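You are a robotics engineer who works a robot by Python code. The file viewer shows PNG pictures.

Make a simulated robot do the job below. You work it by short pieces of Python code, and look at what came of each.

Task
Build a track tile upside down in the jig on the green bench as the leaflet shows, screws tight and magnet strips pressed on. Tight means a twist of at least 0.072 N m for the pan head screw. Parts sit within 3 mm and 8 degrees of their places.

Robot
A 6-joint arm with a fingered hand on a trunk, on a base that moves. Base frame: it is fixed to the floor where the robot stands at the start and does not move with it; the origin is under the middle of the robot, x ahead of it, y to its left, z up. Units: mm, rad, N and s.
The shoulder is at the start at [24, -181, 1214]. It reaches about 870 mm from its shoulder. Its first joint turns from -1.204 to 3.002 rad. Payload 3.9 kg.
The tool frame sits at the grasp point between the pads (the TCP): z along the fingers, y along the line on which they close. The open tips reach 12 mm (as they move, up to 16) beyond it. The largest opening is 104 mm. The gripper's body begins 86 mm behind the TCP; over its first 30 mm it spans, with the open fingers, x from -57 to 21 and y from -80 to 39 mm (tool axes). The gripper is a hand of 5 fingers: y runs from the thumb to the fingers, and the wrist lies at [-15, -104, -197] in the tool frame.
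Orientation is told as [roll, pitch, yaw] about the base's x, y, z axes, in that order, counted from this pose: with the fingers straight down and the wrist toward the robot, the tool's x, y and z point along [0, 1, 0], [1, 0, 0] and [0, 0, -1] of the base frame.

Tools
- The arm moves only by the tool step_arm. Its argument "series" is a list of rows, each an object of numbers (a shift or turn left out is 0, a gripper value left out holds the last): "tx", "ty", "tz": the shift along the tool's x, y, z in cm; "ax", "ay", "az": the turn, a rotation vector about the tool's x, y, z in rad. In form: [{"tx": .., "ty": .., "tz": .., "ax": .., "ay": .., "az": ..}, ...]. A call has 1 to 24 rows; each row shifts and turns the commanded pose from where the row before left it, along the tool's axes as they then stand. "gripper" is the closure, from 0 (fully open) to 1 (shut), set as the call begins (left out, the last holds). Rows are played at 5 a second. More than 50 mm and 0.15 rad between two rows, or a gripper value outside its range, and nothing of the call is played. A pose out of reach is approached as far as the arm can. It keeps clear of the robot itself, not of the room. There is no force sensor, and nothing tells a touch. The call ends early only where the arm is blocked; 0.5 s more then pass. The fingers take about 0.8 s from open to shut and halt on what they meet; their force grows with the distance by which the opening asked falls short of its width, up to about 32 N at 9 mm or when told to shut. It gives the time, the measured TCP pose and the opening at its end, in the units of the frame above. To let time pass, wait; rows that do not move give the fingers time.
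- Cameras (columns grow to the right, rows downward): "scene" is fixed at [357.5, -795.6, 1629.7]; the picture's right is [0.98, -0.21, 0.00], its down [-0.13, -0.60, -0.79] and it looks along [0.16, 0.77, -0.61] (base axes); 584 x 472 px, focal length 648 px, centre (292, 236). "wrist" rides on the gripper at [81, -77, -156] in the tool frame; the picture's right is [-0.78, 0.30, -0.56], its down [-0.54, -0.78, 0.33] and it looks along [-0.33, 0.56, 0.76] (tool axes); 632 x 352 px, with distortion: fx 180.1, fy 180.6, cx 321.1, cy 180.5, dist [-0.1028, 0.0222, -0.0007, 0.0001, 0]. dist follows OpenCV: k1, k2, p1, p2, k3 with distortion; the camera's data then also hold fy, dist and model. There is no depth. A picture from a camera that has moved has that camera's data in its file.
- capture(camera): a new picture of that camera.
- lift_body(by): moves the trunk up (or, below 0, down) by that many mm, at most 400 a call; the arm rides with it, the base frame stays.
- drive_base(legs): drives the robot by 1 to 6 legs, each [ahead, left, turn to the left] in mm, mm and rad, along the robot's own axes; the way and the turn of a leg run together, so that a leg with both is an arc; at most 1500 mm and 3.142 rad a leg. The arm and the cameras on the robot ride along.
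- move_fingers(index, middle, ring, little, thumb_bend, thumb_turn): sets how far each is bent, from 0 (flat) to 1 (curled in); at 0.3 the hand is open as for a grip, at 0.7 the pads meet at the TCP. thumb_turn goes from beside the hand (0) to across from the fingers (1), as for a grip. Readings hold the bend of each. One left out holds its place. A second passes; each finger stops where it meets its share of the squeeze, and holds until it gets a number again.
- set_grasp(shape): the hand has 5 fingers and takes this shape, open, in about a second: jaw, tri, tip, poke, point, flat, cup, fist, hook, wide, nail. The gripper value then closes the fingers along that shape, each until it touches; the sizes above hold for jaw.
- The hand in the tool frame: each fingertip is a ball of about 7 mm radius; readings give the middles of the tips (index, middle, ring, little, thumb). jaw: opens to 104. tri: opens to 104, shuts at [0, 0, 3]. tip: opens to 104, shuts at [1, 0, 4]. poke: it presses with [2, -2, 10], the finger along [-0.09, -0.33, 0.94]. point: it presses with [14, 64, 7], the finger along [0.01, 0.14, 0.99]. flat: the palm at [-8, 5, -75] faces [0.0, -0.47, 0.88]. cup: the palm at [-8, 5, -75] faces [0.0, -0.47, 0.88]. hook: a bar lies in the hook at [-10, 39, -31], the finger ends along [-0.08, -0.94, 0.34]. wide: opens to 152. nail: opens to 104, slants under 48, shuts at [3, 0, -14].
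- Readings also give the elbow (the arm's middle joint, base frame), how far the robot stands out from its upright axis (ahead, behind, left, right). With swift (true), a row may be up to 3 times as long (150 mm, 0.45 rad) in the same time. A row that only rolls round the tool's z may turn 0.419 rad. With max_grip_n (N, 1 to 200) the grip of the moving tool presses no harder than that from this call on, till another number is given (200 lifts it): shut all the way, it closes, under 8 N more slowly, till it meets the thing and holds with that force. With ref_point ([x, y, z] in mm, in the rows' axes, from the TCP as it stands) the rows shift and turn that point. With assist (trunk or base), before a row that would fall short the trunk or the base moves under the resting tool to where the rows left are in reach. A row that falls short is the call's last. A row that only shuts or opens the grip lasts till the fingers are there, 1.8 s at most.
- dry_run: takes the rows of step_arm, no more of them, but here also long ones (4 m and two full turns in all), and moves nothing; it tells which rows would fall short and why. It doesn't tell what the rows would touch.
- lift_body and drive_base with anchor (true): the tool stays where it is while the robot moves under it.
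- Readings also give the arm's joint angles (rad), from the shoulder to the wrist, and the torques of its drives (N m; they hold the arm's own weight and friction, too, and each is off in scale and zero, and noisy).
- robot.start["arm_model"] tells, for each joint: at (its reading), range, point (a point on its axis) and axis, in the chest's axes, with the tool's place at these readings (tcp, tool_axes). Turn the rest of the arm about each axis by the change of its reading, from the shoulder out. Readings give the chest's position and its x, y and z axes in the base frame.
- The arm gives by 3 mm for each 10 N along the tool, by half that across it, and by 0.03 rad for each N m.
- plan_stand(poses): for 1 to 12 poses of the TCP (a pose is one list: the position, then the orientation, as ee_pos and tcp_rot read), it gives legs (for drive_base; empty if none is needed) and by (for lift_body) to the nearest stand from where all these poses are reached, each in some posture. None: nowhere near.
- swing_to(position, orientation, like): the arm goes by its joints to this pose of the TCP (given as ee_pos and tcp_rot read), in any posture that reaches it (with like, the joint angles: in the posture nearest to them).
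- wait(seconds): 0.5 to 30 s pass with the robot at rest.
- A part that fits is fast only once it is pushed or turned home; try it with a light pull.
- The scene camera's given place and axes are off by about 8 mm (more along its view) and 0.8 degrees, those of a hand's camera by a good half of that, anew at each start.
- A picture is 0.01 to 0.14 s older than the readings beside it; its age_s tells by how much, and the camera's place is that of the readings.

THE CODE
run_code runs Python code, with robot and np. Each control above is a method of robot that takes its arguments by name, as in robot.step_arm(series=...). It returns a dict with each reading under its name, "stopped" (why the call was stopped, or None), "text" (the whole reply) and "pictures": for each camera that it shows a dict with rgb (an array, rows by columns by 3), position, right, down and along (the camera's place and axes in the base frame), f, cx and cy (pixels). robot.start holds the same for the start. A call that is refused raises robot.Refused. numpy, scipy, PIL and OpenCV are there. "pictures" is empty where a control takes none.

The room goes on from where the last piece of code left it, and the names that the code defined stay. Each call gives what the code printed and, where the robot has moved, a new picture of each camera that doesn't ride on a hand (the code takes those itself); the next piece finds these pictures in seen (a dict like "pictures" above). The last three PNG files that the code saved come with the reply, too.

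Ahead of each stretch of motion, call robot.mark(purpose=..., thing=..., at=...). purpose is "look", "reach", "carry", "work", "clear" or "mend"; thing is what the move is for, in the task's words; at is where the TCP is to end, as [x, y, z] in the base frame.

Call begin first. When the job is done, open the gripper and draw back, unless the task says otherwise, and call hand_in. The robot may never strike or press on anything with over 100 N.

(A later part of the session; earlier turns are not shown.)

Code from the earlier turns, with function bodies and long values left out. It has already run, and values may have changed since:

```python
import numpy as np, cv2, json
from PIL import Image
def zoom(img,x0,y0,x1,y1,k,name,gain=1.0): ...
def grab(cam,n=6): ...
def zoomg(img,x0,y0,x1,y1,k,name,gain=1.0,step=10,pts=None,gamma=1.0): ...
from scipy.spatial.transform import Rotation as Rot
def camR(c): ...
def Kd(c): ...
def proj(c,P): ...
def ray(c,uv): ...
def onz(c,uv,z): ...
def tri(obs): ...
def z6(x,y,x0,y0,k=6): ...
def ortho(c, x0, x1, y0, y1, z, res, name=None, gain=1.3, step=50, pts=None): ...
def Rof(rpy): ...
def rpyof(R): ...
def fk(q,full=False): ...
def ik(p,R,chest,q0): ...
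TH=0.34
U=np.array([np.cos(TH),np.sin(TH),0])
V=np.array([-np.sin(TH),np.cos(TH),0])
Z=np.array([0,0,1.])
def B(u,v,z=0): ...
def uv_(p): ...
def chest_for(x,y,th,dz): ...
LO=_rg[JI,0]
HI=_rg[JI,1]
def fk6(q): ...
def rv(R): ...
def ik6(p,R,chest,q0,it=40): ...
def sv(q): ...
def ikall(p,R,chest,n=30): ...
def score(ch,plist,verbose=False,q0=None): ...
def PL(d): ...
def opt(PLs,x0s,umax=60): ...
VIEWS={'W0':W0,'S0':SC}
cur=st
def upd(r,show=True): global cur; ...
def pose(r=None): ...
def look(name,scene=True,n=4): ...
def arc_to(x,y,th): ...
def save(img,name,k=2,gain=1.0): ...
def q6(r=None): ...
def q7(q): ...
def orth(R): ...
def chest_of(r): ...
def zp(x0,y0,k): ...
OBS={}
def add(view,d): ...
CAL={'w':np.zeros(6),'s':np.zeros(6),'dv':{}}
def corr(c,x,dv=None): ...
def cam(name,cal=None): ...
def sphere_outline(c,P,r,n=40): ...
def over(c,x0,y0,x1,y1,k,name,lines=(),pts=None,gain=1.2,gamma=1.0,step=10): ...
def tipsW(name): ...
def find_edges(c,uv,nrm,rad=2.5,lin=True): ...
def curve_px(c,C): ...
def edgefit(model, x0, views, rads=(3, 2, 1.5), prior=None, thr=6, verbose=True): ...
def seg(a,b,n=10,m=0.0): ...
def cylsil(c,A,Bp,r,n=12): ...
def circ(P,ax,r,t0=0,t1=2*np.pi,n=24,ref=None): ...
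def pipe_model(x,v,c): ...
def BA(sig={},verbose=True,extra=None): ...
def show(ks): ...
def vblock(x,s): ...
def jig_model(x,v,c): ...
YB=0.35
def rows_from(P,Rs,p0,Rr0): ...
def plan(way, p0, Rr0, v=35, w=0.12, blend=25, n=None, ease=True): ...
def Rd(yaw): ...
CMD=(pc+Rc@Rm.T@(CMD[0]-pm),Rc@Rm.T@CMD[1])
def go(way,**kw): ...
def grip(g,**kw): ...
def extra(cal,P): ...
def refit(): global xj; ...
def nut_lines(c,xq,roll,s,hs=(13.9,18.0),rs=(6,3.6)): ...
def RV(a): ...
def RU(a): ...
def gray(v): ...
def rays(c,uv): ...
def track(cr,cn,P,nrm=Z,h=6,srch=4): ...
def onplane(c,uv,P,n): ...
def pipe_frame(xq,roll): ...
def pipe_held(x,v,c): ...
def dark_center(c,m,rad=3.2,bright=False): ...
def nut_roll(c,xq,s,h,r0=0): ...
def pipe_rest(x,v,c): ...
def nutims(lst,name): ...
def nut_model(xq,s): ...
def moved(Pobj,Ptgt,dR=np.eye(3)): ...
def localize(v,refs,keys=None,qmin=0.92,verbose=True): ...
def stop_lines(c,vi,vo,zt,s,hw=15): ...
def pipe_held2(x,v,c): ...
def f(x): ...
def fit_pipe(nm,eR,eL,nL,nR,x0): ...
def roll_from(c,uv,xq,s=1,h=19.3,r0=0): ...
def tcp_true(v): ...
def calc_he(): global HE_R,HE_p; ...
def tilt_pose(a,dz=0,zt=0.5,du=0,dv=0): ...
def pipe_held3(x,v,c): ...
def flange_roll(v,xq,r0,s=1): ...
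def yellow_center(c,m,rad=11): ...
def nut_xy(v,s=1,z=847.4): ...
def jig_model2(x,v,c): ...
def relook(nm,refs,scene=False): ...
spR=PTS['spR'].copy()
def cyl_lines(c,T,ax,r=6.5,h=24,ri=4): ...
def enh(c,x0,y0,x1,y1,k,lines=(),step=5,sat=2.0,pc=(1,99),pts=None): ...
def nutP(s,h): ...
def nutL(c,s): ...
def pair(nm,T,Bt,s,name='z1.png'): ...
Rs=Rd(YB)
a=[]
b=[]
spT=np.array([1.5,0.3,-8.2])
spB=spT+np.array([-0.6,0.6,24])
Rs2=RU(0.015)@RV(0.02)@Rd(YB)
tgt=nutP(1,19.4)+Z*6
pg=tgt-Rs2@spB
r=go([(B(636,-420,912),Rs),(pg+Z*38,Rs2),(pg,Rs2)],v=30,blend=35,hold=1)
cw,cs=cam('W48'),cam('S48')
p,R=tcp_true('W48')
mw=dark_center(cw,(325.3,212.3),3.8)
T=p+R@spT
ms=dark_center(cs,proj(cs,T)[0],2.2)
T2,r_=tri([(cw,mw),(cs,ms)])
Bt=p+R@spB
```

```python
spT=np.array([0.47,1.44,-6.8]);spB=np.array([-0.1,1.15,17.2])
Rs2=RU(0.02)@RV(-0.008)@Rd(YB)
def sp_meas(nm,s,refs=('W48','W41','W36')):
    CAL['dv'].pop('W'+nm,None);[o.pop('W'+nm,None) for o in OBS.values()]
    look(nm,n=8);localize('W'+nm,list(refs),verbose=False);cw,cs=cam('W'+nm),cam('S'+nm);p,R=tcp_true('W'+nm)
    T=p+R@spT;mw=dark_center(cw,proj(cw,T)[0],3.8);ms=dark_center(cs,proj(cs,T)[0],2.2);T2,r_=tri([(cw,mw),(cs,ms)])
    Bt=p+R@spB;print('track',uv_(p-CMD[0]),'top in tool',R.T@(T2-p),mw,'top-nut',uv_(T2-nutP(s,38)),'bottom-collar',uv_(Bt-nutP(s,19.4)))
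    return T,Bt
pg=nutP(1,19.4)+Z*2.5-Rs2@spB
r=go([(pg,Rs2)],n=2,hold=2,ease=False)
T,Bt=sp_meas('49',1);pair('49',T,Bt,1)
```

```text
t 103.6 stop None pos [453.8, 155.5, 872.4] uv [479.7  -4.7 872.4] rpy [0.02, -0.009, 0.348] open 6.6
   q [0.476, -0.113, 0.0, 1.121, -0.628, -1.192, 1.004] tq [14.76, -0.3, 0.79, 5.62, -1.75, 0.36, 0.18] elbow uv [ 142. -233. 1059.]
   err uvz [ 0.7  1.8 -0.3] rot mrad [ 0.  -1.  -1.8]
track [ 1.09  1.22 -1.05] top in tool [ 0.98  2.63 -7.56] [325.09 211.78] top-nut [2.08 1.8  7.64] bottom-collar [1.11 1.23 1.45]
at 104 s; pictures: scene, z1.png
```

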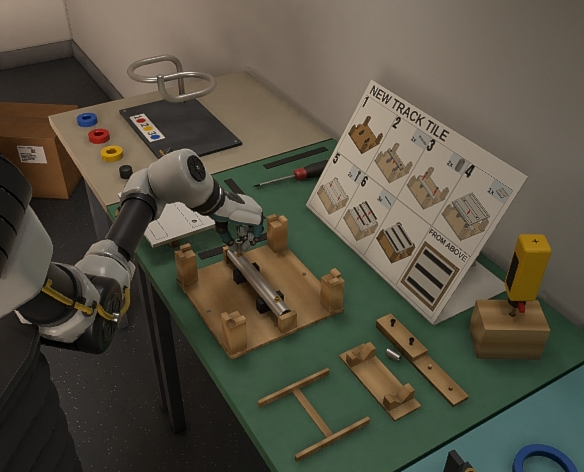

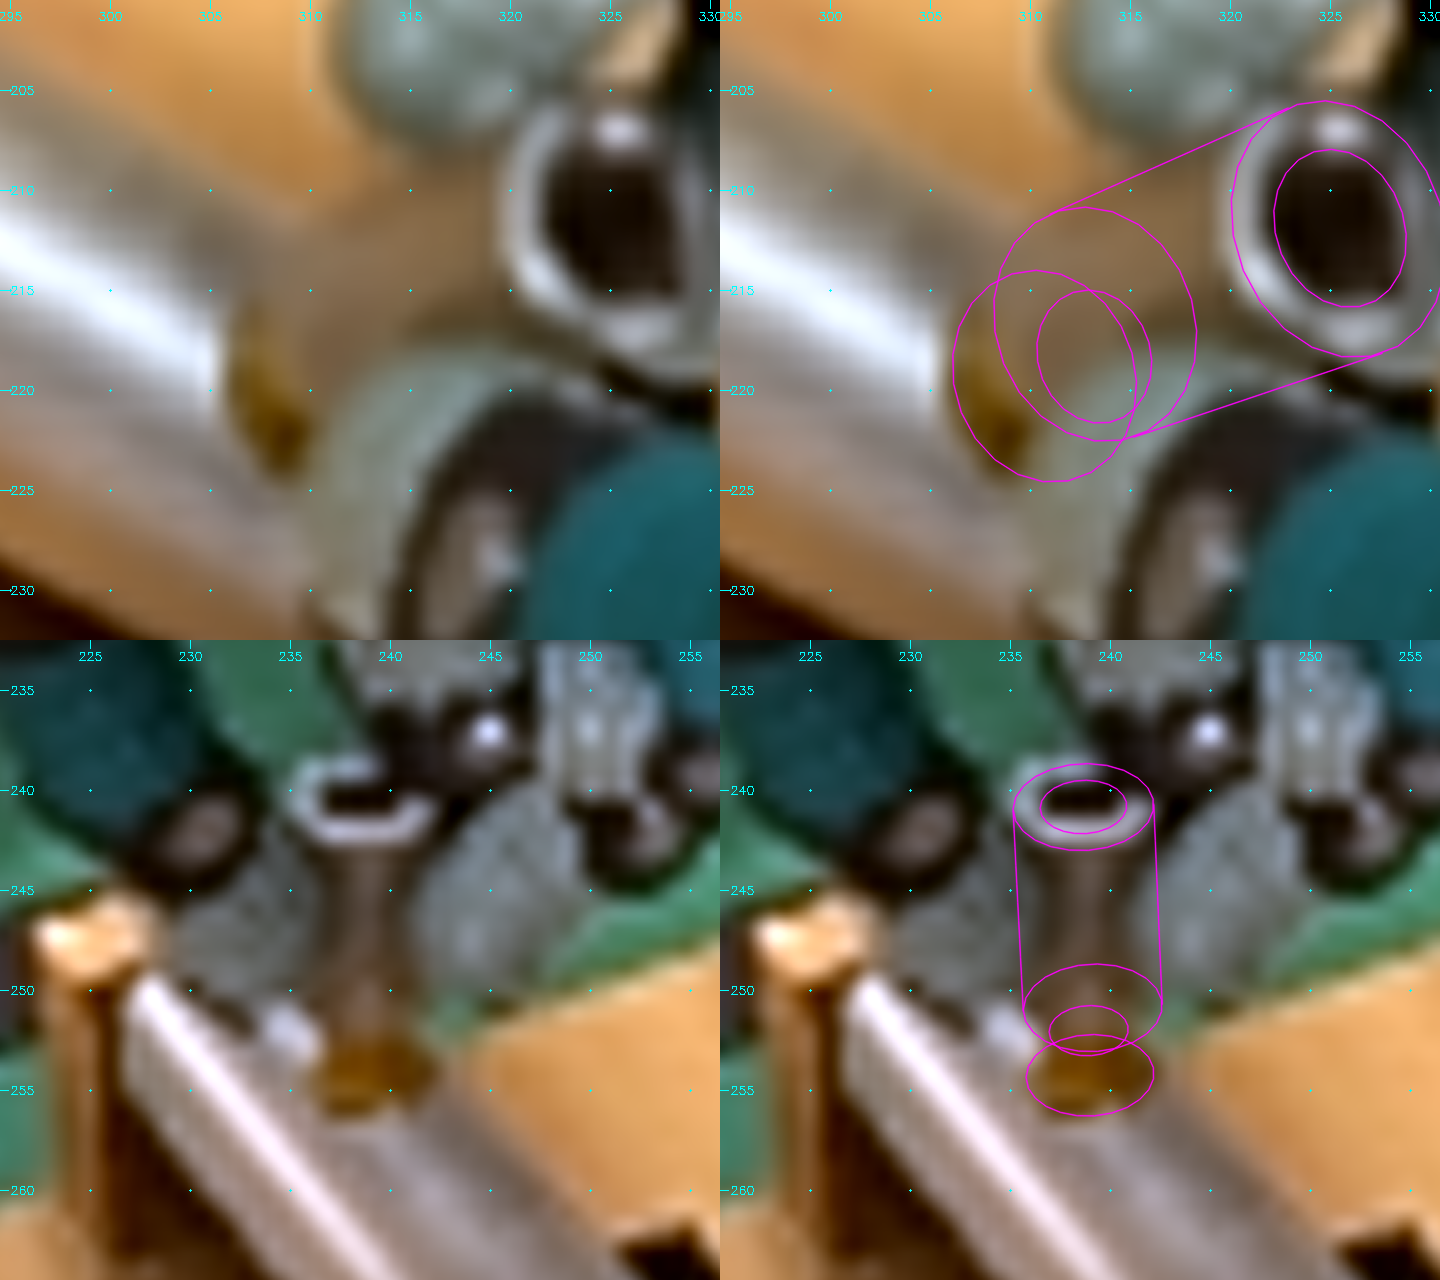

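```python
r=go([(CMD[0]+B(-1.0,-1.0,0.0),Rs2)],n=1,hold=2,ease=False)
T,Bt=sp_meas('50',1);pair('50',T,Bt,1)
```

```text
t 104.7 stop None pos [453.4, 153.8, 871.2] uv [478.7  -6.2 871.2] rpy [0.02, -0.009, 0.348] open 6.4
   q [0.471, -0.113, 0.0, 1.131, -0.628, -1.196, 1.0] tq [15.08, -0.67, 0.87, 5.93, -1.82, 0.36, 0.14] elbow uv [ 145. -232. 1058.]
   err uvz [ 0.7  1.3 -1.5] rot mrad [ 0.  -1.  -1.8]
track [ 1.1   0.66 -0.55] top in tool [ 0.76  2.19 -6.27] [324.95 211.6 ] top-nut [0.67 0.05 6.84] bottom-collar [ 0.1  -0.32  1.95]
at 105 s; pictures: scene, z1.png
```

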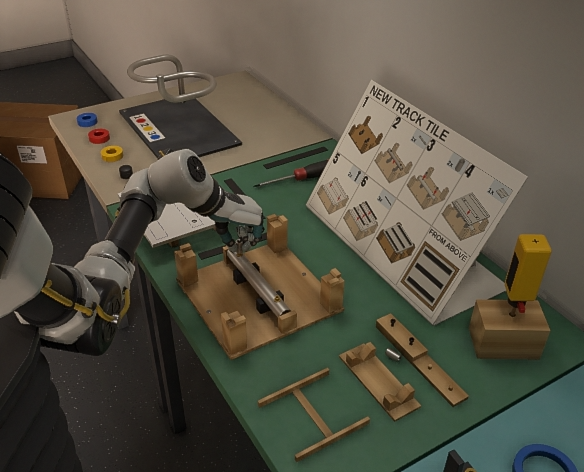

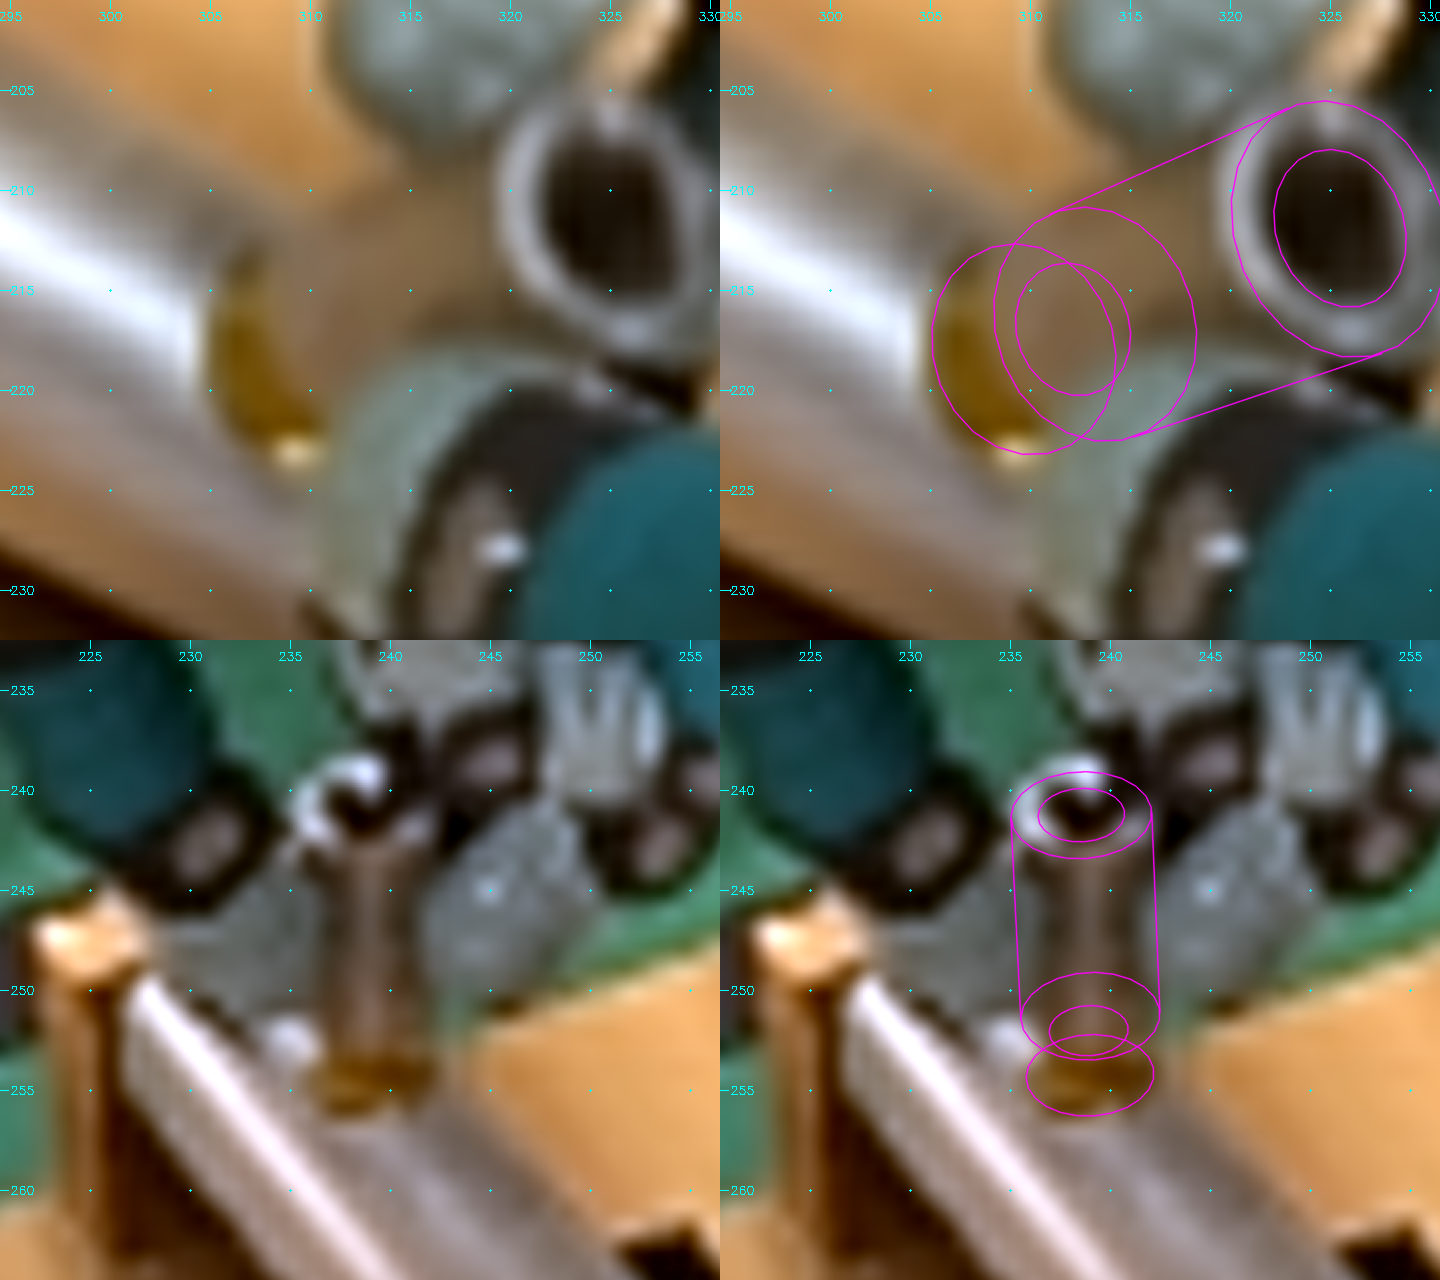

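```python
r=go([(CMD[0]+B(-0.1,0.15,-4.5),Rs2)],n=3,hold=1,ease=False)
T,Bt=sp_meas('51',1);pair('51',T,Bt,1)
```

```text
t 105.8 stop None pos [452.7, 152.3, 868.4] uv [477.6  -7.4 868.4] rpy [0.02, -0.009, 0.348] open 5.3
   q [0.464, -0.113, 0.0, 1.127, -0.63, -1.187, 1.007] tq [15.01, -0.35, 0.8, 5.42, -1.65, 0.37, 0.19] elbow uv [ 141. -235. 1057.]
   err uvz [-0.3  0.   0.2] rot mrad [ 0.  -1.  -1.8]
track [ 0.02 -0.67 -0.48] top in tool [ 0.61  1.23 -6.44] [324.78 212.68] top-nut [-1.48 -1.3   2.57] bottom-collar [-1.07 -1.5  -2.48]
at 106 s; pictures: scene, z1.png
```

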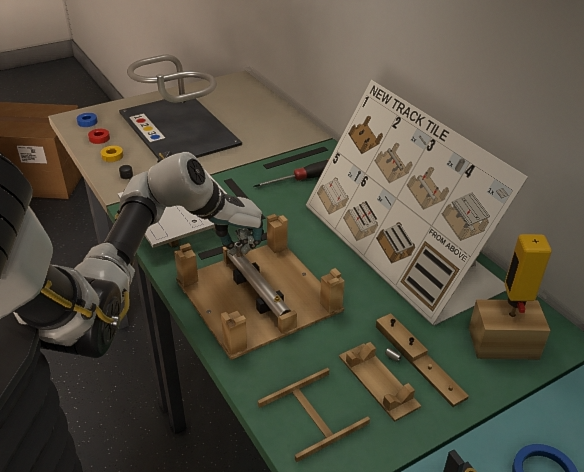

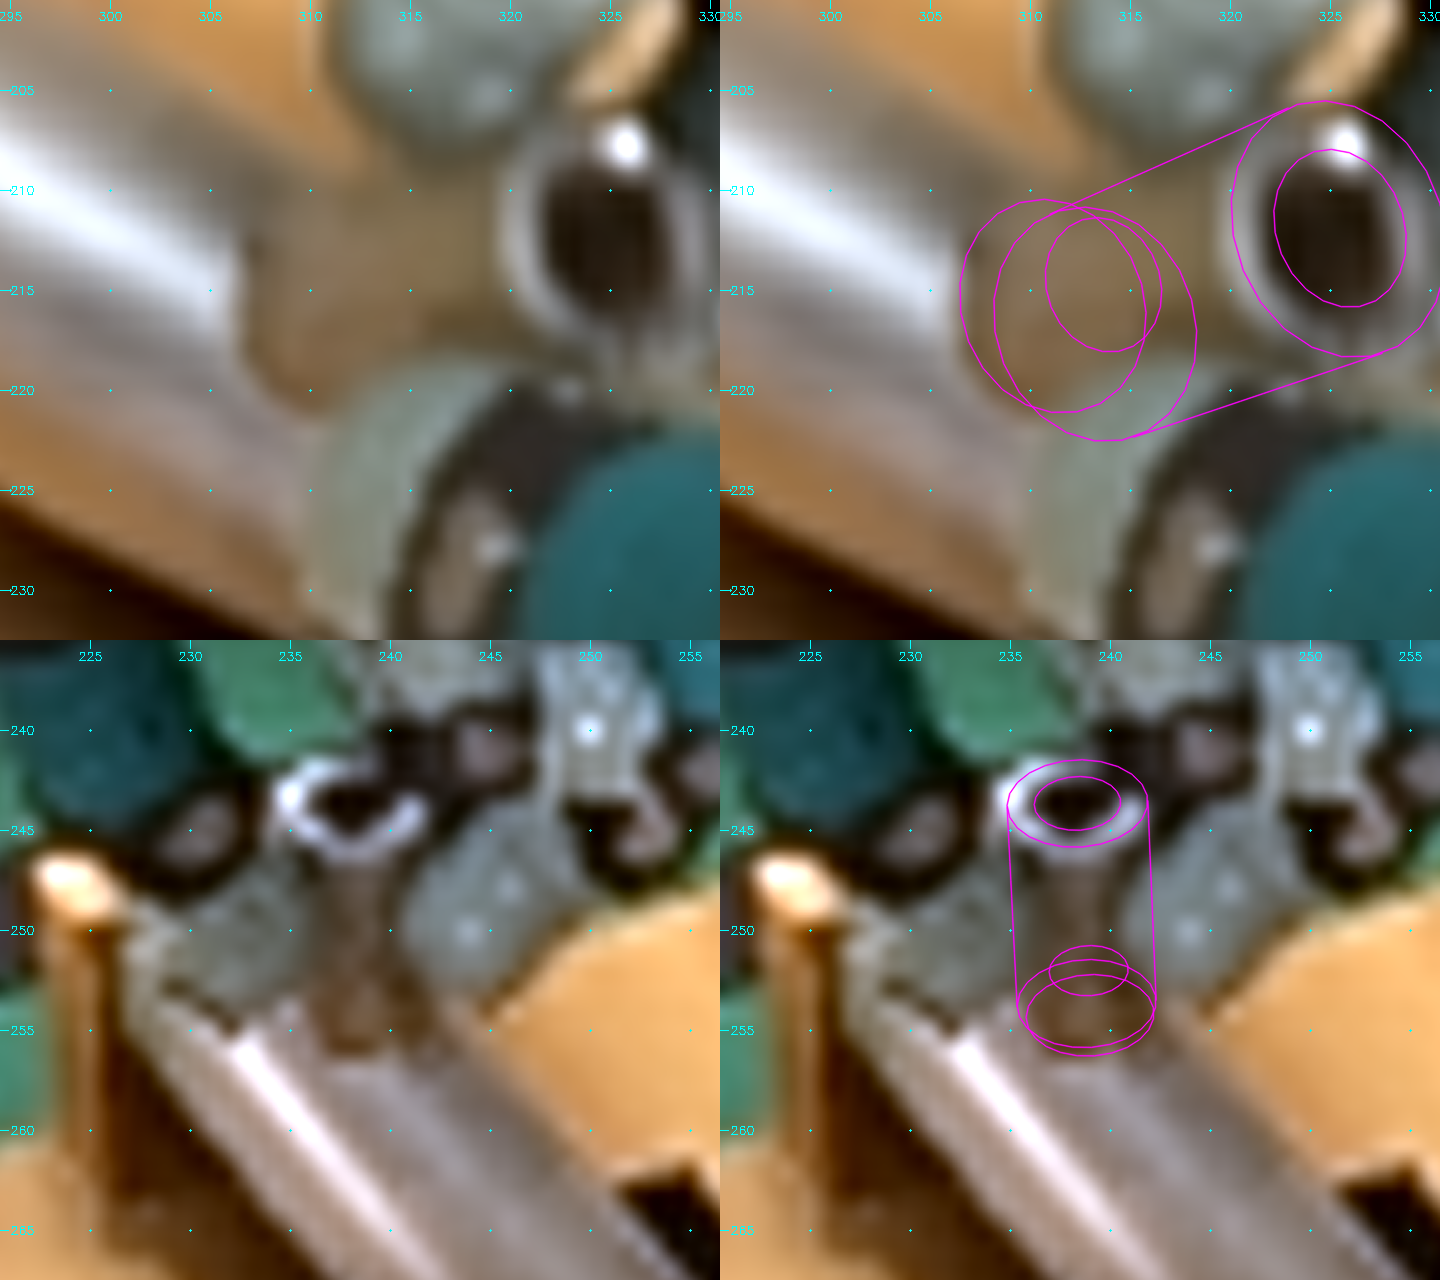

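```python
def nutR_off(v):
    c=cam(v);m,r=yellow_center(c,proj(c,nutP(-1,15))[0],8);return m-proj(c,nutP(-1,15))[0]
print([nutR_off(v) for v in('W41','W48','W50','W51')],[nutR_off(v) for v in('S41','S48','S51')])
r=go([(CMD[0]+B(1.2,1.1,-2.6),Rs2)],n=2,hold=1,ease=False)
T,Bt=sp_meas('52',1)
r=grip(0.78)
T,Bt=sp_meas('53',1);pair('53',nutP(1,38),nutP(1,14),1)
print([nutR_off(v) for v in('W52','W53','S53')])
```

```text
[array([0.41, 0.02]), array([0.62, 0.2 ]), array([0.57, 0.22]), array([0.47, 0.15])] [array([ 0.2, -0.4]), array([ 0.64, -0.64]), array([ 0.64, -0.65])]
t 106.5 stop None pos [453.5, 154.4, 865.6] uv [479.   -5.7 865.6] rpy [0.019, -0.009, 0.348] open 5.0
   q [0.475, -0.112, 0.0, 1.105, -0.632, -1.178, 1.014] tq [15.36, -0.72, 1.03, 5.53, -1.56, 0.63, 0.2] elbow uv [ 143. -236. 1059.]
   err uvz [-0.1  0.6  0. ] rot mrad [-1.  -1.  -1.8]
track [0.13 0.1  0.74] top in tool [ 0.54  1.87 -6.53] [324.98 212.28] top-nut [0.48 0.52 1.29] bottom-collar [ 0.23  0.36 -3.86]
t 107.7 stop None pos [453.4, 154.9, 865.3] uv [479.1  -5.2 865.3] rpy [0.021, -0.009, 0.35] open 22.2
   q [0.475, -0.112, 0.0, 1.105, -0.632, -1.176, 1.014] tq [14.49, -1.22, 0.71, 5.79, -1.79, 0.34, 0.15] elbow uv [ 144. -233. 1058.]
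   tips [[9.0, 18.6, 4.5], [-8.8, 19.2, 4.2], [-25.2, -7.8, -55.1], [-36.8, -8.4, -61.1], [0.3, -20.1, 3.0]] [0.61, 0.61, 0.95, 0.96, 0.62, 1.0]
track [0.35 0.73 0.3 ] top in tool [-0.21  1.85 -7.56] [325.67 213.24] top-nut [0.69 0.36 1.86] bottom-collar [ 0.46  0.99 -4.3 ]
[array([0.49, 0.22]), array([0.53, 0.14]), array([ 0.21, -0.42])]
at 108 s; pictures: scene, z1.png
```

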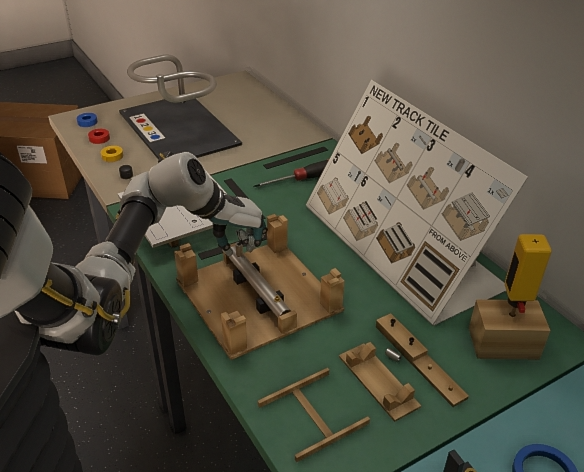

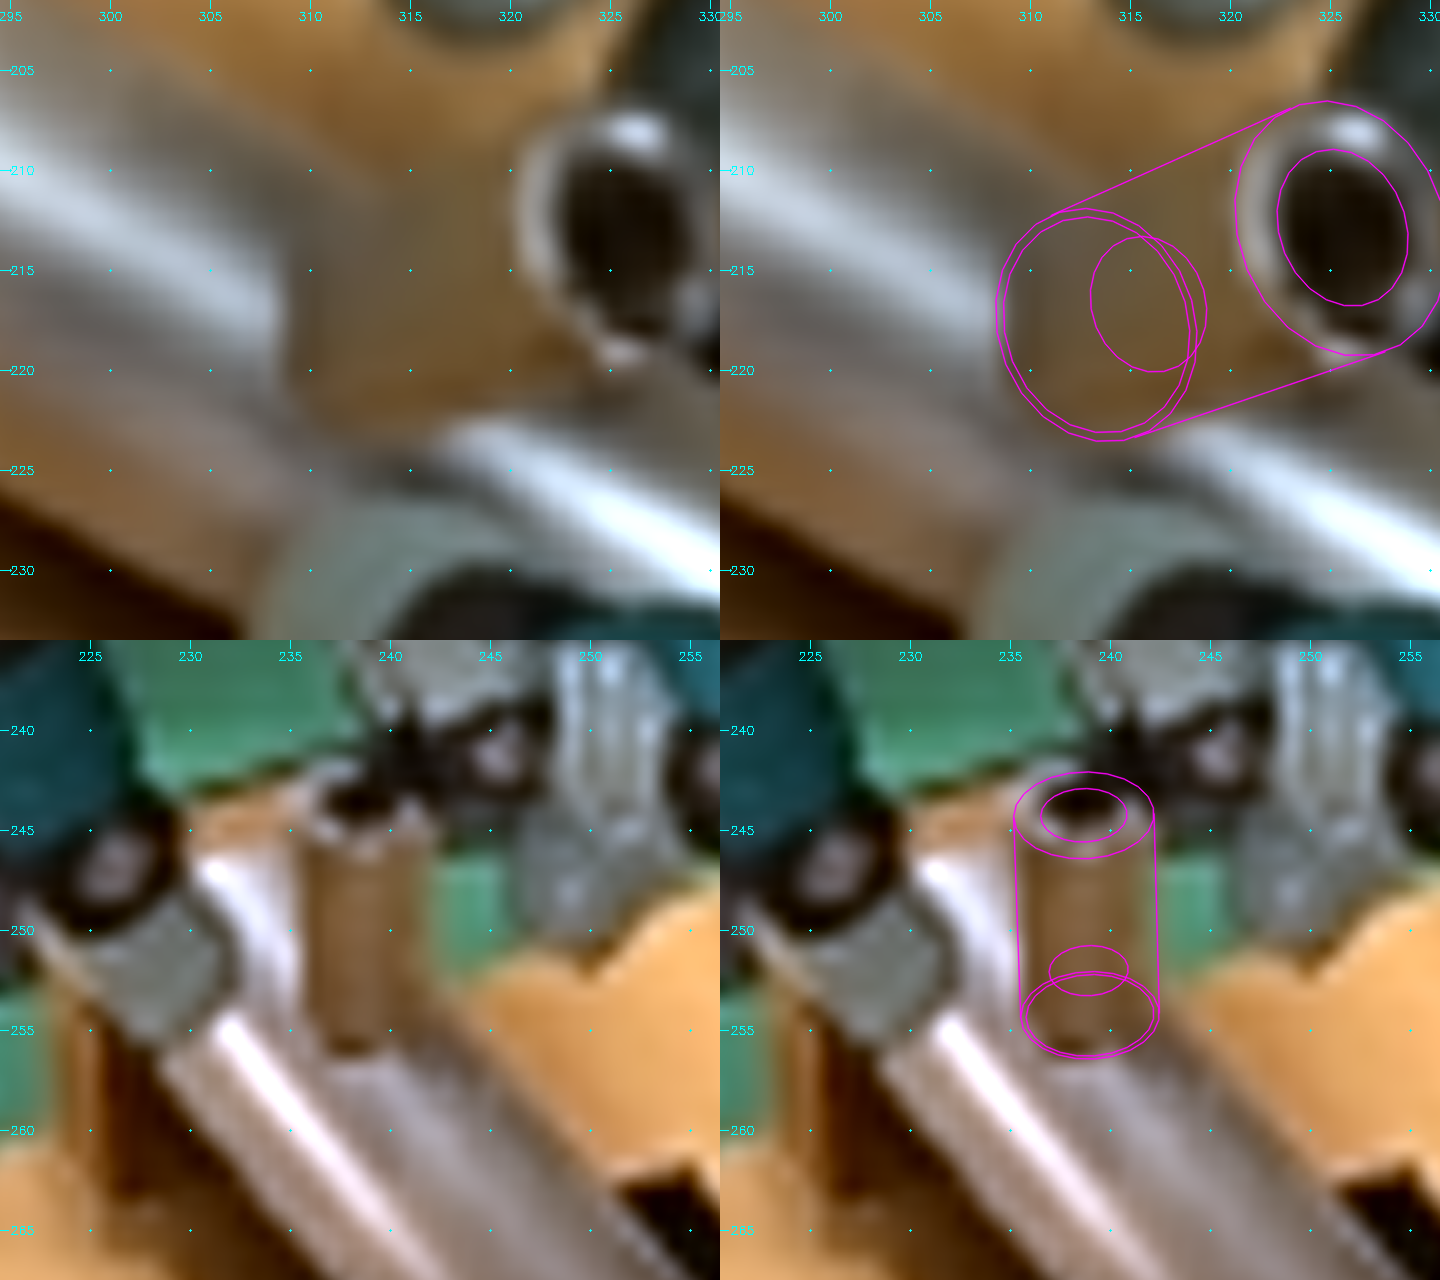

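```python
ZB=802.0
def lying(x,v,c):
    C=B(x[0],x[1],x[3]);d=V*np.cos(x[2])-U*np.sin(x[2])
    out=cylsil(c,C+d*10,C-d*10,6.5,10)
    if v[0]=='W': out+=[circ(C+d*12.5,d,6.5,-1,1,6,Z),circ(C-d*12.5,d,6.5,-1,1,6,Z)]
    return out
xl=edgefit(lying,[605.8,-322.6,0.42,808.5],['W42','W43','W47','S41'],rads=(2,1.5,1),thr=4,prior=[5,5,.3,1]);print(xl)
ims=[]
for v in('W42','W47'):
    c=cam(v);m=proj(c,B(xl[0],xl[1],808.5))[0].round().astype(int);ims.append(over(c,m[0]-30,m[1]-30,m[0]+30,m[1]+30,10,None,[proj(c,C) for C in lying(xl,v,c)]))
Image.fromarray(np.concatenate(ims,1)).save('z1.png')
# finger joints in the tool frame from the scene pictures (x assumed)
def tool_pt(nm,uv,xt):
    c=cam('S'+nm);p,R=tcp_true('W'+nm);o=R.T@(c['position']-p);d=R.T@ray(c,uv);return o+d*(xt-o[0])/d[0]
print('little PIP',tool_pt('37',(475,352.2),-54),'little DIP',tool_pt('37',(462,352.2),-48),'thumb IP',tool_pt('37',(429.7,356.5),-9))
b=zp(160,230,8);print('17: mid PIP',tool_pt('17',b(919,240),-18),'mid DIP',tool_pt('17',b(926,332),-17),'ring PIP',tool_pt('17',b(872,342),-36),'little PIP',tool_pt('17',b(845,415),-54),'little DIP',tool_pt('17',b(757,443),-48),'thumb IP',tool_pt('17',b(648,497),-9),'knuckle',tool_pt('17',b(790,265),-56))
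for k,o in {'restV1':[('S41',zp(360,305,12)(125,441)),('W5',zp(190,100,6)(560,417))],'restV2':[('S41',zp(360,305,12)(190,522)),('W5',zp(190,100,6)(632,461))]}.items(): print(k,uv_(tri([(cam(v),uv) for v,uv in o])[0]))
```

```text
W42 ['0.12(10)', '-0.66(5)', '0.11(6)', '0.01(6)']
W43 ['0.63(9)', '-0.39(7)', '-0.05(6)', '-0.07(5)']
W47 ['0.31(10)', '-0.55(9)', '0.10(5)', '-0.06(6)']
S41 ['0.03(8)', '0.04(9)']
[ 607.66 -321.58    0.29  800.05]
little PIP [-54.    10.36 -49.24] little DIP [-48.   -11.29 -55.71] thumb IP [ -9.   -32.69 -20.09]
17: mid PIP [-18.    49.94 -35.08] mid DIP [-17.    38.23  -8.86] ring PIP [-36.    27.5  -40.01] little PIP [-54.    13.   -48.36] little DIP [-48.    -5.07 -53.13] thumb IP [ -9.   -32.59 -18.48] knuckle [-56.    24.78 -97.96]
restV1 [ 576.66 -294.03  827.96]
restV2 [ 577.51 -309.21  826.38]
at 108 s; pictures: z1.png
```

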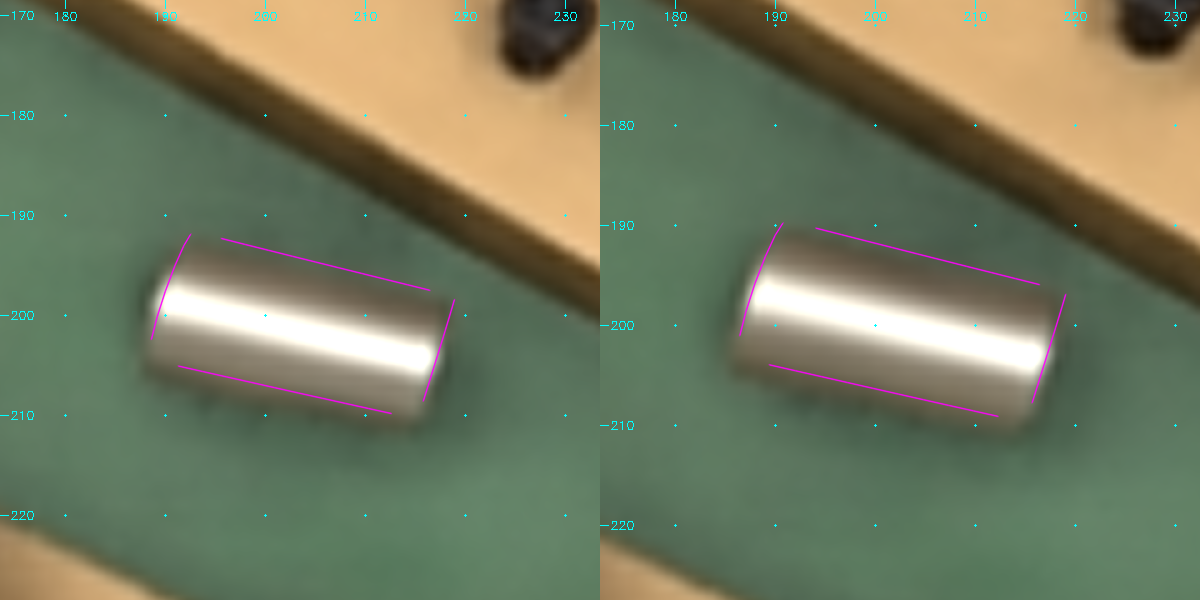

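```python
import inspect
s=grab('scene',4)
from PIL import Image
Image.fromarray(np.clip(s['rgb'],0,255).astype(np.uint8)).resize((1168,944),Image.LANCZOS).save('sc.png')
```

```text
at 108 s; pictures: sc.png
```

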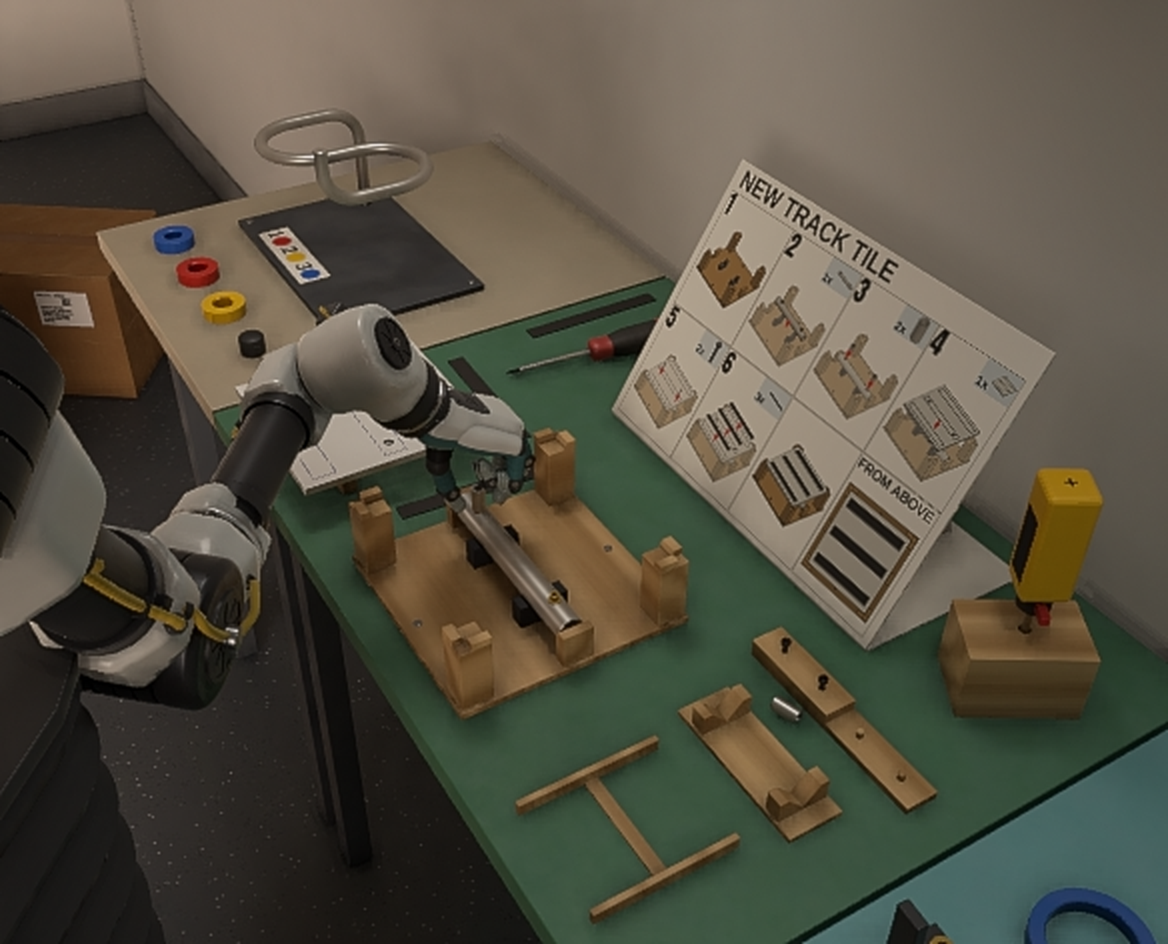

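```python
def RT(psi,beta=0.,gam=0.):
    # tool y heads psi (deg) left of +u ; beta>0: +x side down ; gam>0: fingers side (+y) up i.e. z leans to +y
    return Rd(TH+np.radians(psi))@Rot.from_rotvec([0,-np.radians(beta),0]).as_matrix()@Rot.from_rotvec([-np.radians(gam),0,0]).as_matrix()
ch=chest_of(cur)
def tst(nm,p,R,q0=None,ch=None):
    ch=chest_of(cur) if ch is None else ch
    q,e=ik6(p,R,ch,q6() if q0 is None else q0,60)
    print(nm,uv_(p).round(),'q',q.round(2),'e%.1f sv%d'%(e,sv(q)),'elbow',uv_(ch[0]+ch[1]@fk6(q)[2][2]).round(),'wrist',uv_(p+R@np.array([-15,-104,-197.])).round(),'cam',uv_(p+R@np.array([81,-77,-156.])).round())
    return q
print(LO,HI)
print(np.round([uv_(c) for c in RT(100,25).T],2))
for psi in (90,100,108):
    for b in (0,15,25,35): tst('pick %d %d'%(psi,b),B(605.5,-322,813),RT(psi,b))
for psi in (-72,-80):
    for b in (0,-15,15): tst('pick %d %d'%(psi,b),B(605.5,-322,813),RT(psi,b))
for psi in (0,20,45,70,90):
    for b in (40,50,60): tst('cross %d %d'%(psi,b),B(520,-255,813),RT(psi,b))
for psi in (-45,-20,0,20,45,70,90):
    for b in (-40,-30): tst('nut %d %d'%(psi,b),nutP(-1,34),RT(psi,b))
```

```text
[-1.15 -0.4   0.03 -2.86 -2.01 -3.  ] [2.97 2.57 2.51 2.86 2.01 3.  ]
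[[-0.89 -0.16 -0.42]
 [-0.17  0.98  0.  ]
 [ 0.42  0.07 -0.91]]
pick 90 0 [ 606. -322.  813.] q [ 0.68  0.73  0.37  1.27 -1.25 -1.66] e17.3 sv0 elbow [ 341. -398. 1166.] wrist [ 620. -426. 1010.] cam [ 524. -399.  969.]
pick 90 15 [ 606. -322.  813.] q [ 0.15  0.81  1.07  1.4  -0.92 -1.41] e0.0 sv50 elbow [ 282. -498. 1120.] wrist [ 569. -426. 1007.] cam [ 487. -399.  943.]
pick 90 25 [ 606. -322.  813.] q [-0.01  0.83  1.25  1.34 -0.69 -1.38] e0.0 sv48 elbow [ 260. -527. 1115.] wrist [ 536. -426.  998.] cam [ 466. -399.  920.]
pick 90 35 [ 606. -322.  813.] q [-0.13  0.8   1.35  1.22 -0.48 -1.35] e0.0 sv37 elbow [ 239. -544. 1108.] wrist [ 505. -426.  983.] cam [ 450. -399.  894.]
pick 100 0 [ 606. -322.  813.] q [ 0.49  0.74  0.7   1.33 -1.42 -1.62] e45.2 sv24 elbow [ 319. -426. 1137.] wrist [ 638. -422. 1010.] cam [ 539. -412.  969.]
pick 100 15 [ 606. -322.  813.] q [ 0.28  0.8   0.91  1.45 -1.07 -1.68] e0.0 sv41 elbow [ 297. -475. 1126.] wrist [ 588. -431. 1007.] cam [ 502. -418.  943.]
pick 100 25 [ 606. -322.  813.] q [ 0.07  0.84  1.12  1.53 -0.83 -1.69] e0.0 sv50 elbow [ 274. -515. 1122.] wrist [ 555. -437.  998.] cam [ 482. -422.  920.]
pick 100 35 [ 606. -322.  813.] q [-0.07  0.86  1.25  1.57 -0.61 -1.78] e0.0 sv40 elbow [ 257. -540. 1121.] wrist [ 524. -442.  983.] cam [ 465. -425.  894.]
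pick 108 0 [ 606. -322.  813.] q [ 0.5   0.72  0.71  1.31 -1.53 -1.72] e64.3 sv25 elbow [ 319. -421. 1136.] wrist [ 652. -416. 1010.] cam [ 552. -420.  969.]
pick 108 15 [ 606. -322.  813.] q [ 0.42  0.78  0.71  1.43 -1.21 -1.91] e0.0 sv26 elbow [ 314. -447. 1137.] wrist [ 603. -432. 1007.] cam [ 516. -432.  943.]
pick 108 25 [ 606. -322.  813.] q [ 0.17  0.83  0.99  1.59 -0.98 -1.91] e0.0 sv45 elbow [ 287. -498. 1126.] wrist [ 571. -442.  998.] cam [ 497. -438.  920.]
pick 108 35 [ 606. -322.  813.] q [ 0.01  0.87  1.12  1.73 -0.76 -2.03] e0.0 sv47 elbow [ 270. -529. 1126.] wrist [ 542. -452.  983.] cam [ 481. -443.  894.]
pick -72 0 [ 606. -322.  813.] q [ 0.59  0.38  0.6  -0.3  -1.43  1.94] e0.0 sv41 elbow [ 279. -322. 1100.] wrist [ 559. -228. 1010.] cam [ 659. -224.  969.]
pick -72 -15 [ 606. -322.  813.] q [ 0.34  0.39  0.95 -0.33 -1.38  2.14] e0.0 sv76 elbow [ 237. -372. 1060.] wrist [ 511. -243.  999.] cam [ 618. -237.  985.]
pick -72 15 [ 606. -322.  813.] q [ 0.67  0.37  0.53 -0.24 -1.61  1.7 ] e32.3 sv33 elbow [ 289. -305. 1116.] wrist [ 608. -212. 1007.] cam [ 695. -212.  943.]
pick -80 0 [ 606. -322.  813.] q [ 0.72  0.38  0.38 -0.31 -1.41  2.06] e0.0 sv21 elbow [ 297. -297. 1127.] wrist [ 573. -222. 1010.] cam [ 672. -232.  969.]
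pick -80 -15 [ 606. -322.  813.] q [ 0.42  0.37  0.85 -0.34 -1.43  2.24] e0.0 sv66 elbow [ 247. -352. 1069.] wrist [ 523. -231.  999.] cam [ 629. -240.  985.]
pick -80 15 [ 606. -322.  813.] q [ 0.66  0.38  0.58 -0.19 -1.7   1.79] e43.6 sv36 elbow [ 289. -309. 1114.] wrist [ 623. -213. 1007.] cam [ 709. -226.  943.]
cross 0 40 [ 520. -255.  813.] q [ 0.31  0.14  0.98 -0.81 -1.34  0.79] e0.0 sv80 elbow [ 176. -320. 1036.] wrist [ 416. -140.  974.] cam [443. -93. 880.]
cross 0 50 [ 520. -255.  813.] q [ 0.41  0.1   0.75 -0.96 -1.37  0.82] e0.0 sv63 elbow [ 187. -292. 1049.] wrist [ 416. -114.  951.] cam [443. -83. 851.]
cross 0 60 [ 520. -255.  813.] q [ 0.54  0.08  0.43 -1.11 -1.38  0.91] e0.0 sv36 elbow [ 206. -259. 1072.] wrist [416. -92. 924.] cam [443. -79. 821.]
cross 20 40 [ 520. -255.  813.] q [ 0.13  0.16  1.23 -0.77 -1.12  0.55] e0.0 sv84 elbow [ 144. -370. 1019.] wrist [ 383. -182.  974.] cam [ 392. -129.  880.]
cross 20 50 [ 520. -255.  813.] q [ 0.18  0.12  1.08 -0.99 -1.14  0.59] e0.0 sv79 elbow [ 145. -348. 1021.] wrist [ 374. -158.  951.] cam [ 389. -120.  851.]
cross 20 60 [ 520. -255.  813.] q [ 0.24  0.09  0.9  -1.18 -1.17  0.66] e0.0 sv70 elbow [ 150. -328. 1026.] wrist [ 366. -137.  924.] cam [ 388. -116.  821.]
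cross 45 40 [ 520. -255.  813.] q [-0.06  0.25  1.43 -0.58 -0.81  0.22] e0.0 sv67 elbow [ 125. -435. 1017.] wrist [ 365. -247.  974.] cam [ 351. -195.  880.]
cross 45 50 [ 520. -255.  813.] q [-0.05  0.2   1.33 -0.89 -0.78  0.34] e0.0 sv61 elbow [ 116. -421. 1014.] wrist [ 347. -229.  951.] cam [ 344. -188.  851.]
cross 45 60 [ 520. -255.  813.] q [-0.03  0.17  1.2  -1.19 -0.79  0.49] e0.0 sv60 elbow [ 114. -409. 1012.] wrist [ 331. -213.  924.] cam [ 341. -185.  821.]
cross 70 40 [ 520. -255.  813.] q [-0.2   0.39  1.56 -0.15 -0.54 -0.26] e0.0 sv56 elbow [ 132. -496. 1034.] wrist [ 376. -313.  974.] cam [ 341. -272.  880.]
cross 70 50 [ 520. -255.  813.] q [-0.21  0.34  1.45 -0.61 -0.41  0.02] e0.0 sv32 elbow [ 117. -488. 1028.] wrist [ 352. -304.  951.] cam [ 332. -269.  851.]
cross 70 60 [ 520. -255.  813.] q [-0.21  0.34  1.31 -1.24 -0.36  0.55] e0.0 sv26 elbow [ 118. -489. 1029.] wrist [ 331. -297.  924.] cam [ 329. -267.  821.]
cross 90 40 [ 520. -255.  813.] q [-0.26  0.56  1.63  0.5  -0.44 -0.89] e0.0 sv52 elbow [ 162. -537. 1061.] wrist [ 405. -359.  974.] cam [ 358. -332.  880.]
cross 90 50 [ 520. -255.  813.] q [-0.29  0.47  1.57  0.2  -0.26 -0.8 ] e0.0 sv36 elbow [ 135. -529. 1048.] wrist [ 379. -359.  951.] cam [ 348. -332.  851.]
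cross 90 60 [ 520. -255.  813.] q [-0.28  0.43  1.33 -0.71  0.04 -0.04] e26.3 sv12 elbow [ 126. -521. 1042.] wrist [ 357. -359.  924.] cam [ 344. -332.  821.]
nut -45 -40 [ 482. -148.  868.] q [-0.01  0.02  1.54 -0.8  -1.05  2.14] e0.0 sv79 elbow [  80. -374. 1008.] wrist [ 311. -172. 1009.] cam [ 400. -121. 1039.]
nut -45 -30 [ 482. -148.  868.] q [ 0.07  0.02  1.53 -0.71 -1.23  1.95] e0.0 sv91 elbow [  96. -352. 1011.] wrist [ 330. -154. 1031.] cam [ 422.  -99. 1043.]
nut -20 -40 [ 482. -148.  868.] q [-0.13  0.2   1.67 -0.39 -0.79  1.73] e0.0 sv70 elbow [  99. -439. 1014.] wrist [ 337. -243. 1009.] cam [ 396. -158. 1039.]
nut -20 -30 [ 482. -148.  868.] q [-0.05  0.16  1.68 -0.37 -1.    1.55] e0.0 sv85 elbow [ 108. -413. 1012.] wrist [ 346. -217. 1031.] cam [ 407. -129. 1043.]
nut 0 -40 [ 482. -148.  868.] q [-0.16  0.37  1.71  0.1  -0.65  1.29] e0.0 sv73 elbow [ 136. -482. 1030.] wrist [ 378. -286. 1009.] cam [ 405. -187. 1039.]
nut 0 -30 [ 482. -148.  868.] q [-0.09  0.32  1.73  0.02 -0.87  1.19] e0.0 sv86 elbow [ 137. -457. 1024.] wrist [ 378. -260. 1031.] cam [ 405. -156. 1043.]
nut 20 -40 [ 482. -148.  868.] q [-0.12  0.55  1.68  0.74 -0.64  0.71] e0.0 sv58 elbow [ 187. -506. 1057.] wrist [ 431. -314. 1009.] cam [ 423. -211. 1039.]
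nut 20 -30 [ 482. -148.  868.] q [-0.08  0.49  1.71  0.5  -0.8   0.75] e0.0 sv76 elbow [ 179. -486. 1046.] wrist [ 422. -289. 1031.] cam [ 412. -182. 1043.]
nut 45 -40 [ 482. -148.  868.] q [ 0.08  0.67  1.43  1.39 -0.91 -0.03] e0.0 sv61 elbow [ 245. -484. 1082.] wrist [ 506. -319. 1009.] cam [ 455. -230. 1039.]
nut 45 -30 [ 482. -148.  868.] q [ 0.05  0.62  1.56  1.09 -0.92  0.09] e0.0 sv68 elbow [ 232. -482. 1072.] wrist [ 487. -301. 1031.] cam [ 433. -208. 1043.]
nut 70 -40 [ 482. -148.  868.] q [ 0.45  0.59  0.96  1.45 -1.39 -0.57] e0.0 sv45 elbow [ 294. -399. 1105.] wrist [ 576. -293. 1009.] cam [ 492. -234. 1039.]
nut 70 -30 [ 482. -148.  868.] q [ 0.32  0.6   1.23  1.32 -1.28 -0.48] e0.0 sv64 elbow [ 274. -425. 1090.] wrist [ 551. -284. 1031.] cam [ 463. -223. 1043.]
nut 90 -40 [ 482. -148.  868.] q [ 0.77  0.49  0.53  1.22 -1.71 -0.97] e41.6 sv12 elbow [ 323. -321. 1150.] wrist [ 620. -252. 1009.] cam [ 520. -225. 1039.]
nut 90 -30 [ 482. -148.  868.] q [ 0.62  0.52  0.81  1.22 -1.58 -0.91] e0.0 sv35 elbow [ 307. -350. 1123.] wrist [ 593. -252. 1031.] cam [ 490. -225. 1043.]
at 108 s; pictures: none, as the robot has not moved
```

```python
robot.mark(purpose='clear',thing='left spacer',at=[float(x) for x in B(479,-5.5,925)])
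p0,R0c=CMD
way=[(p0+Z*45,R0c),(B(500,-70,935),RT(-12,-2)),(B(585,-250,925),RT(-62,-12)),(B(603,-320,880),RT(-78,-15))]
go(way[:1],v=22,n=None)
robot.mark(purpose='mend',thing='fallen spacer',at=[float(x) for x in B(603,-320,880)])
go(way[1:],v=42,w=0.14)
upd(robot.set_grasp(shape='tip'));print(cur['fingertips'],cur['bend'])
look('54',n=6)
save(VIEWS['W54'],'w.png',2,1.2)
```

```text
t 109.0 stop None pos [455.5, 154.7, 911.0] uv [481.   -6.1 911. ] rpy [0.021, -0.009, 0.35] open 22.6
   q [0.487, -0.122, 0.0, 1.239, -0.613, -1.299, 0.929] tq [15.03, -1.28, 0.71, 5.6, -1.73, 0.33, 0.15] elbow uv [ 147. -228. 1062.]
   err uvz [1.9 0.2 0.4] rot mrad [ 1.  -1.   0.2]
t 112.0 stop None pos [677.1, -100.8, 878.0] uv [ 604.7 -320.8  878. ] rpy [0.26, 0.0, -1.02] open 22.6
   q [0.342, 0.421, 0.0, 1.178, -0.288, -1.658, 2.128] tq [12.19, 13.02, 0.95, 4.63, -1.99, -0.14, 0.11] elbow uv [ 247. -385. 1062.]
   err uvz [ 1.7 -0.8 -2. ] rot mrad [-0.4  1.8  1.4]
t 112.9 stop None pos [677.1, -101.2, 878.4] uv [ 604.6 -321.2  878.4] rpy [0.26, -0.001, -1.02] open 91.6
   q [0.34, 0.421, 0.0, 1.182, -0.288, -1.658, 2.126] tq [11.43, 12.9, 0.94, 4.72, -1.95, -0.13, 0.16] elbow uv [ 247. -385. 1062.]
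[[2.6, 58.6, 1.8], [-9.0, -4.2, -42.8], [-25.2, -7.8, -55.1], [-36.8, -8.4, -61.1], [-0.3, -58.6, 2.4]] [0.31, 0.9, 0.95, 0.96, 0.34, 0.99]
at 114 s; pictures: scene, w.png
```

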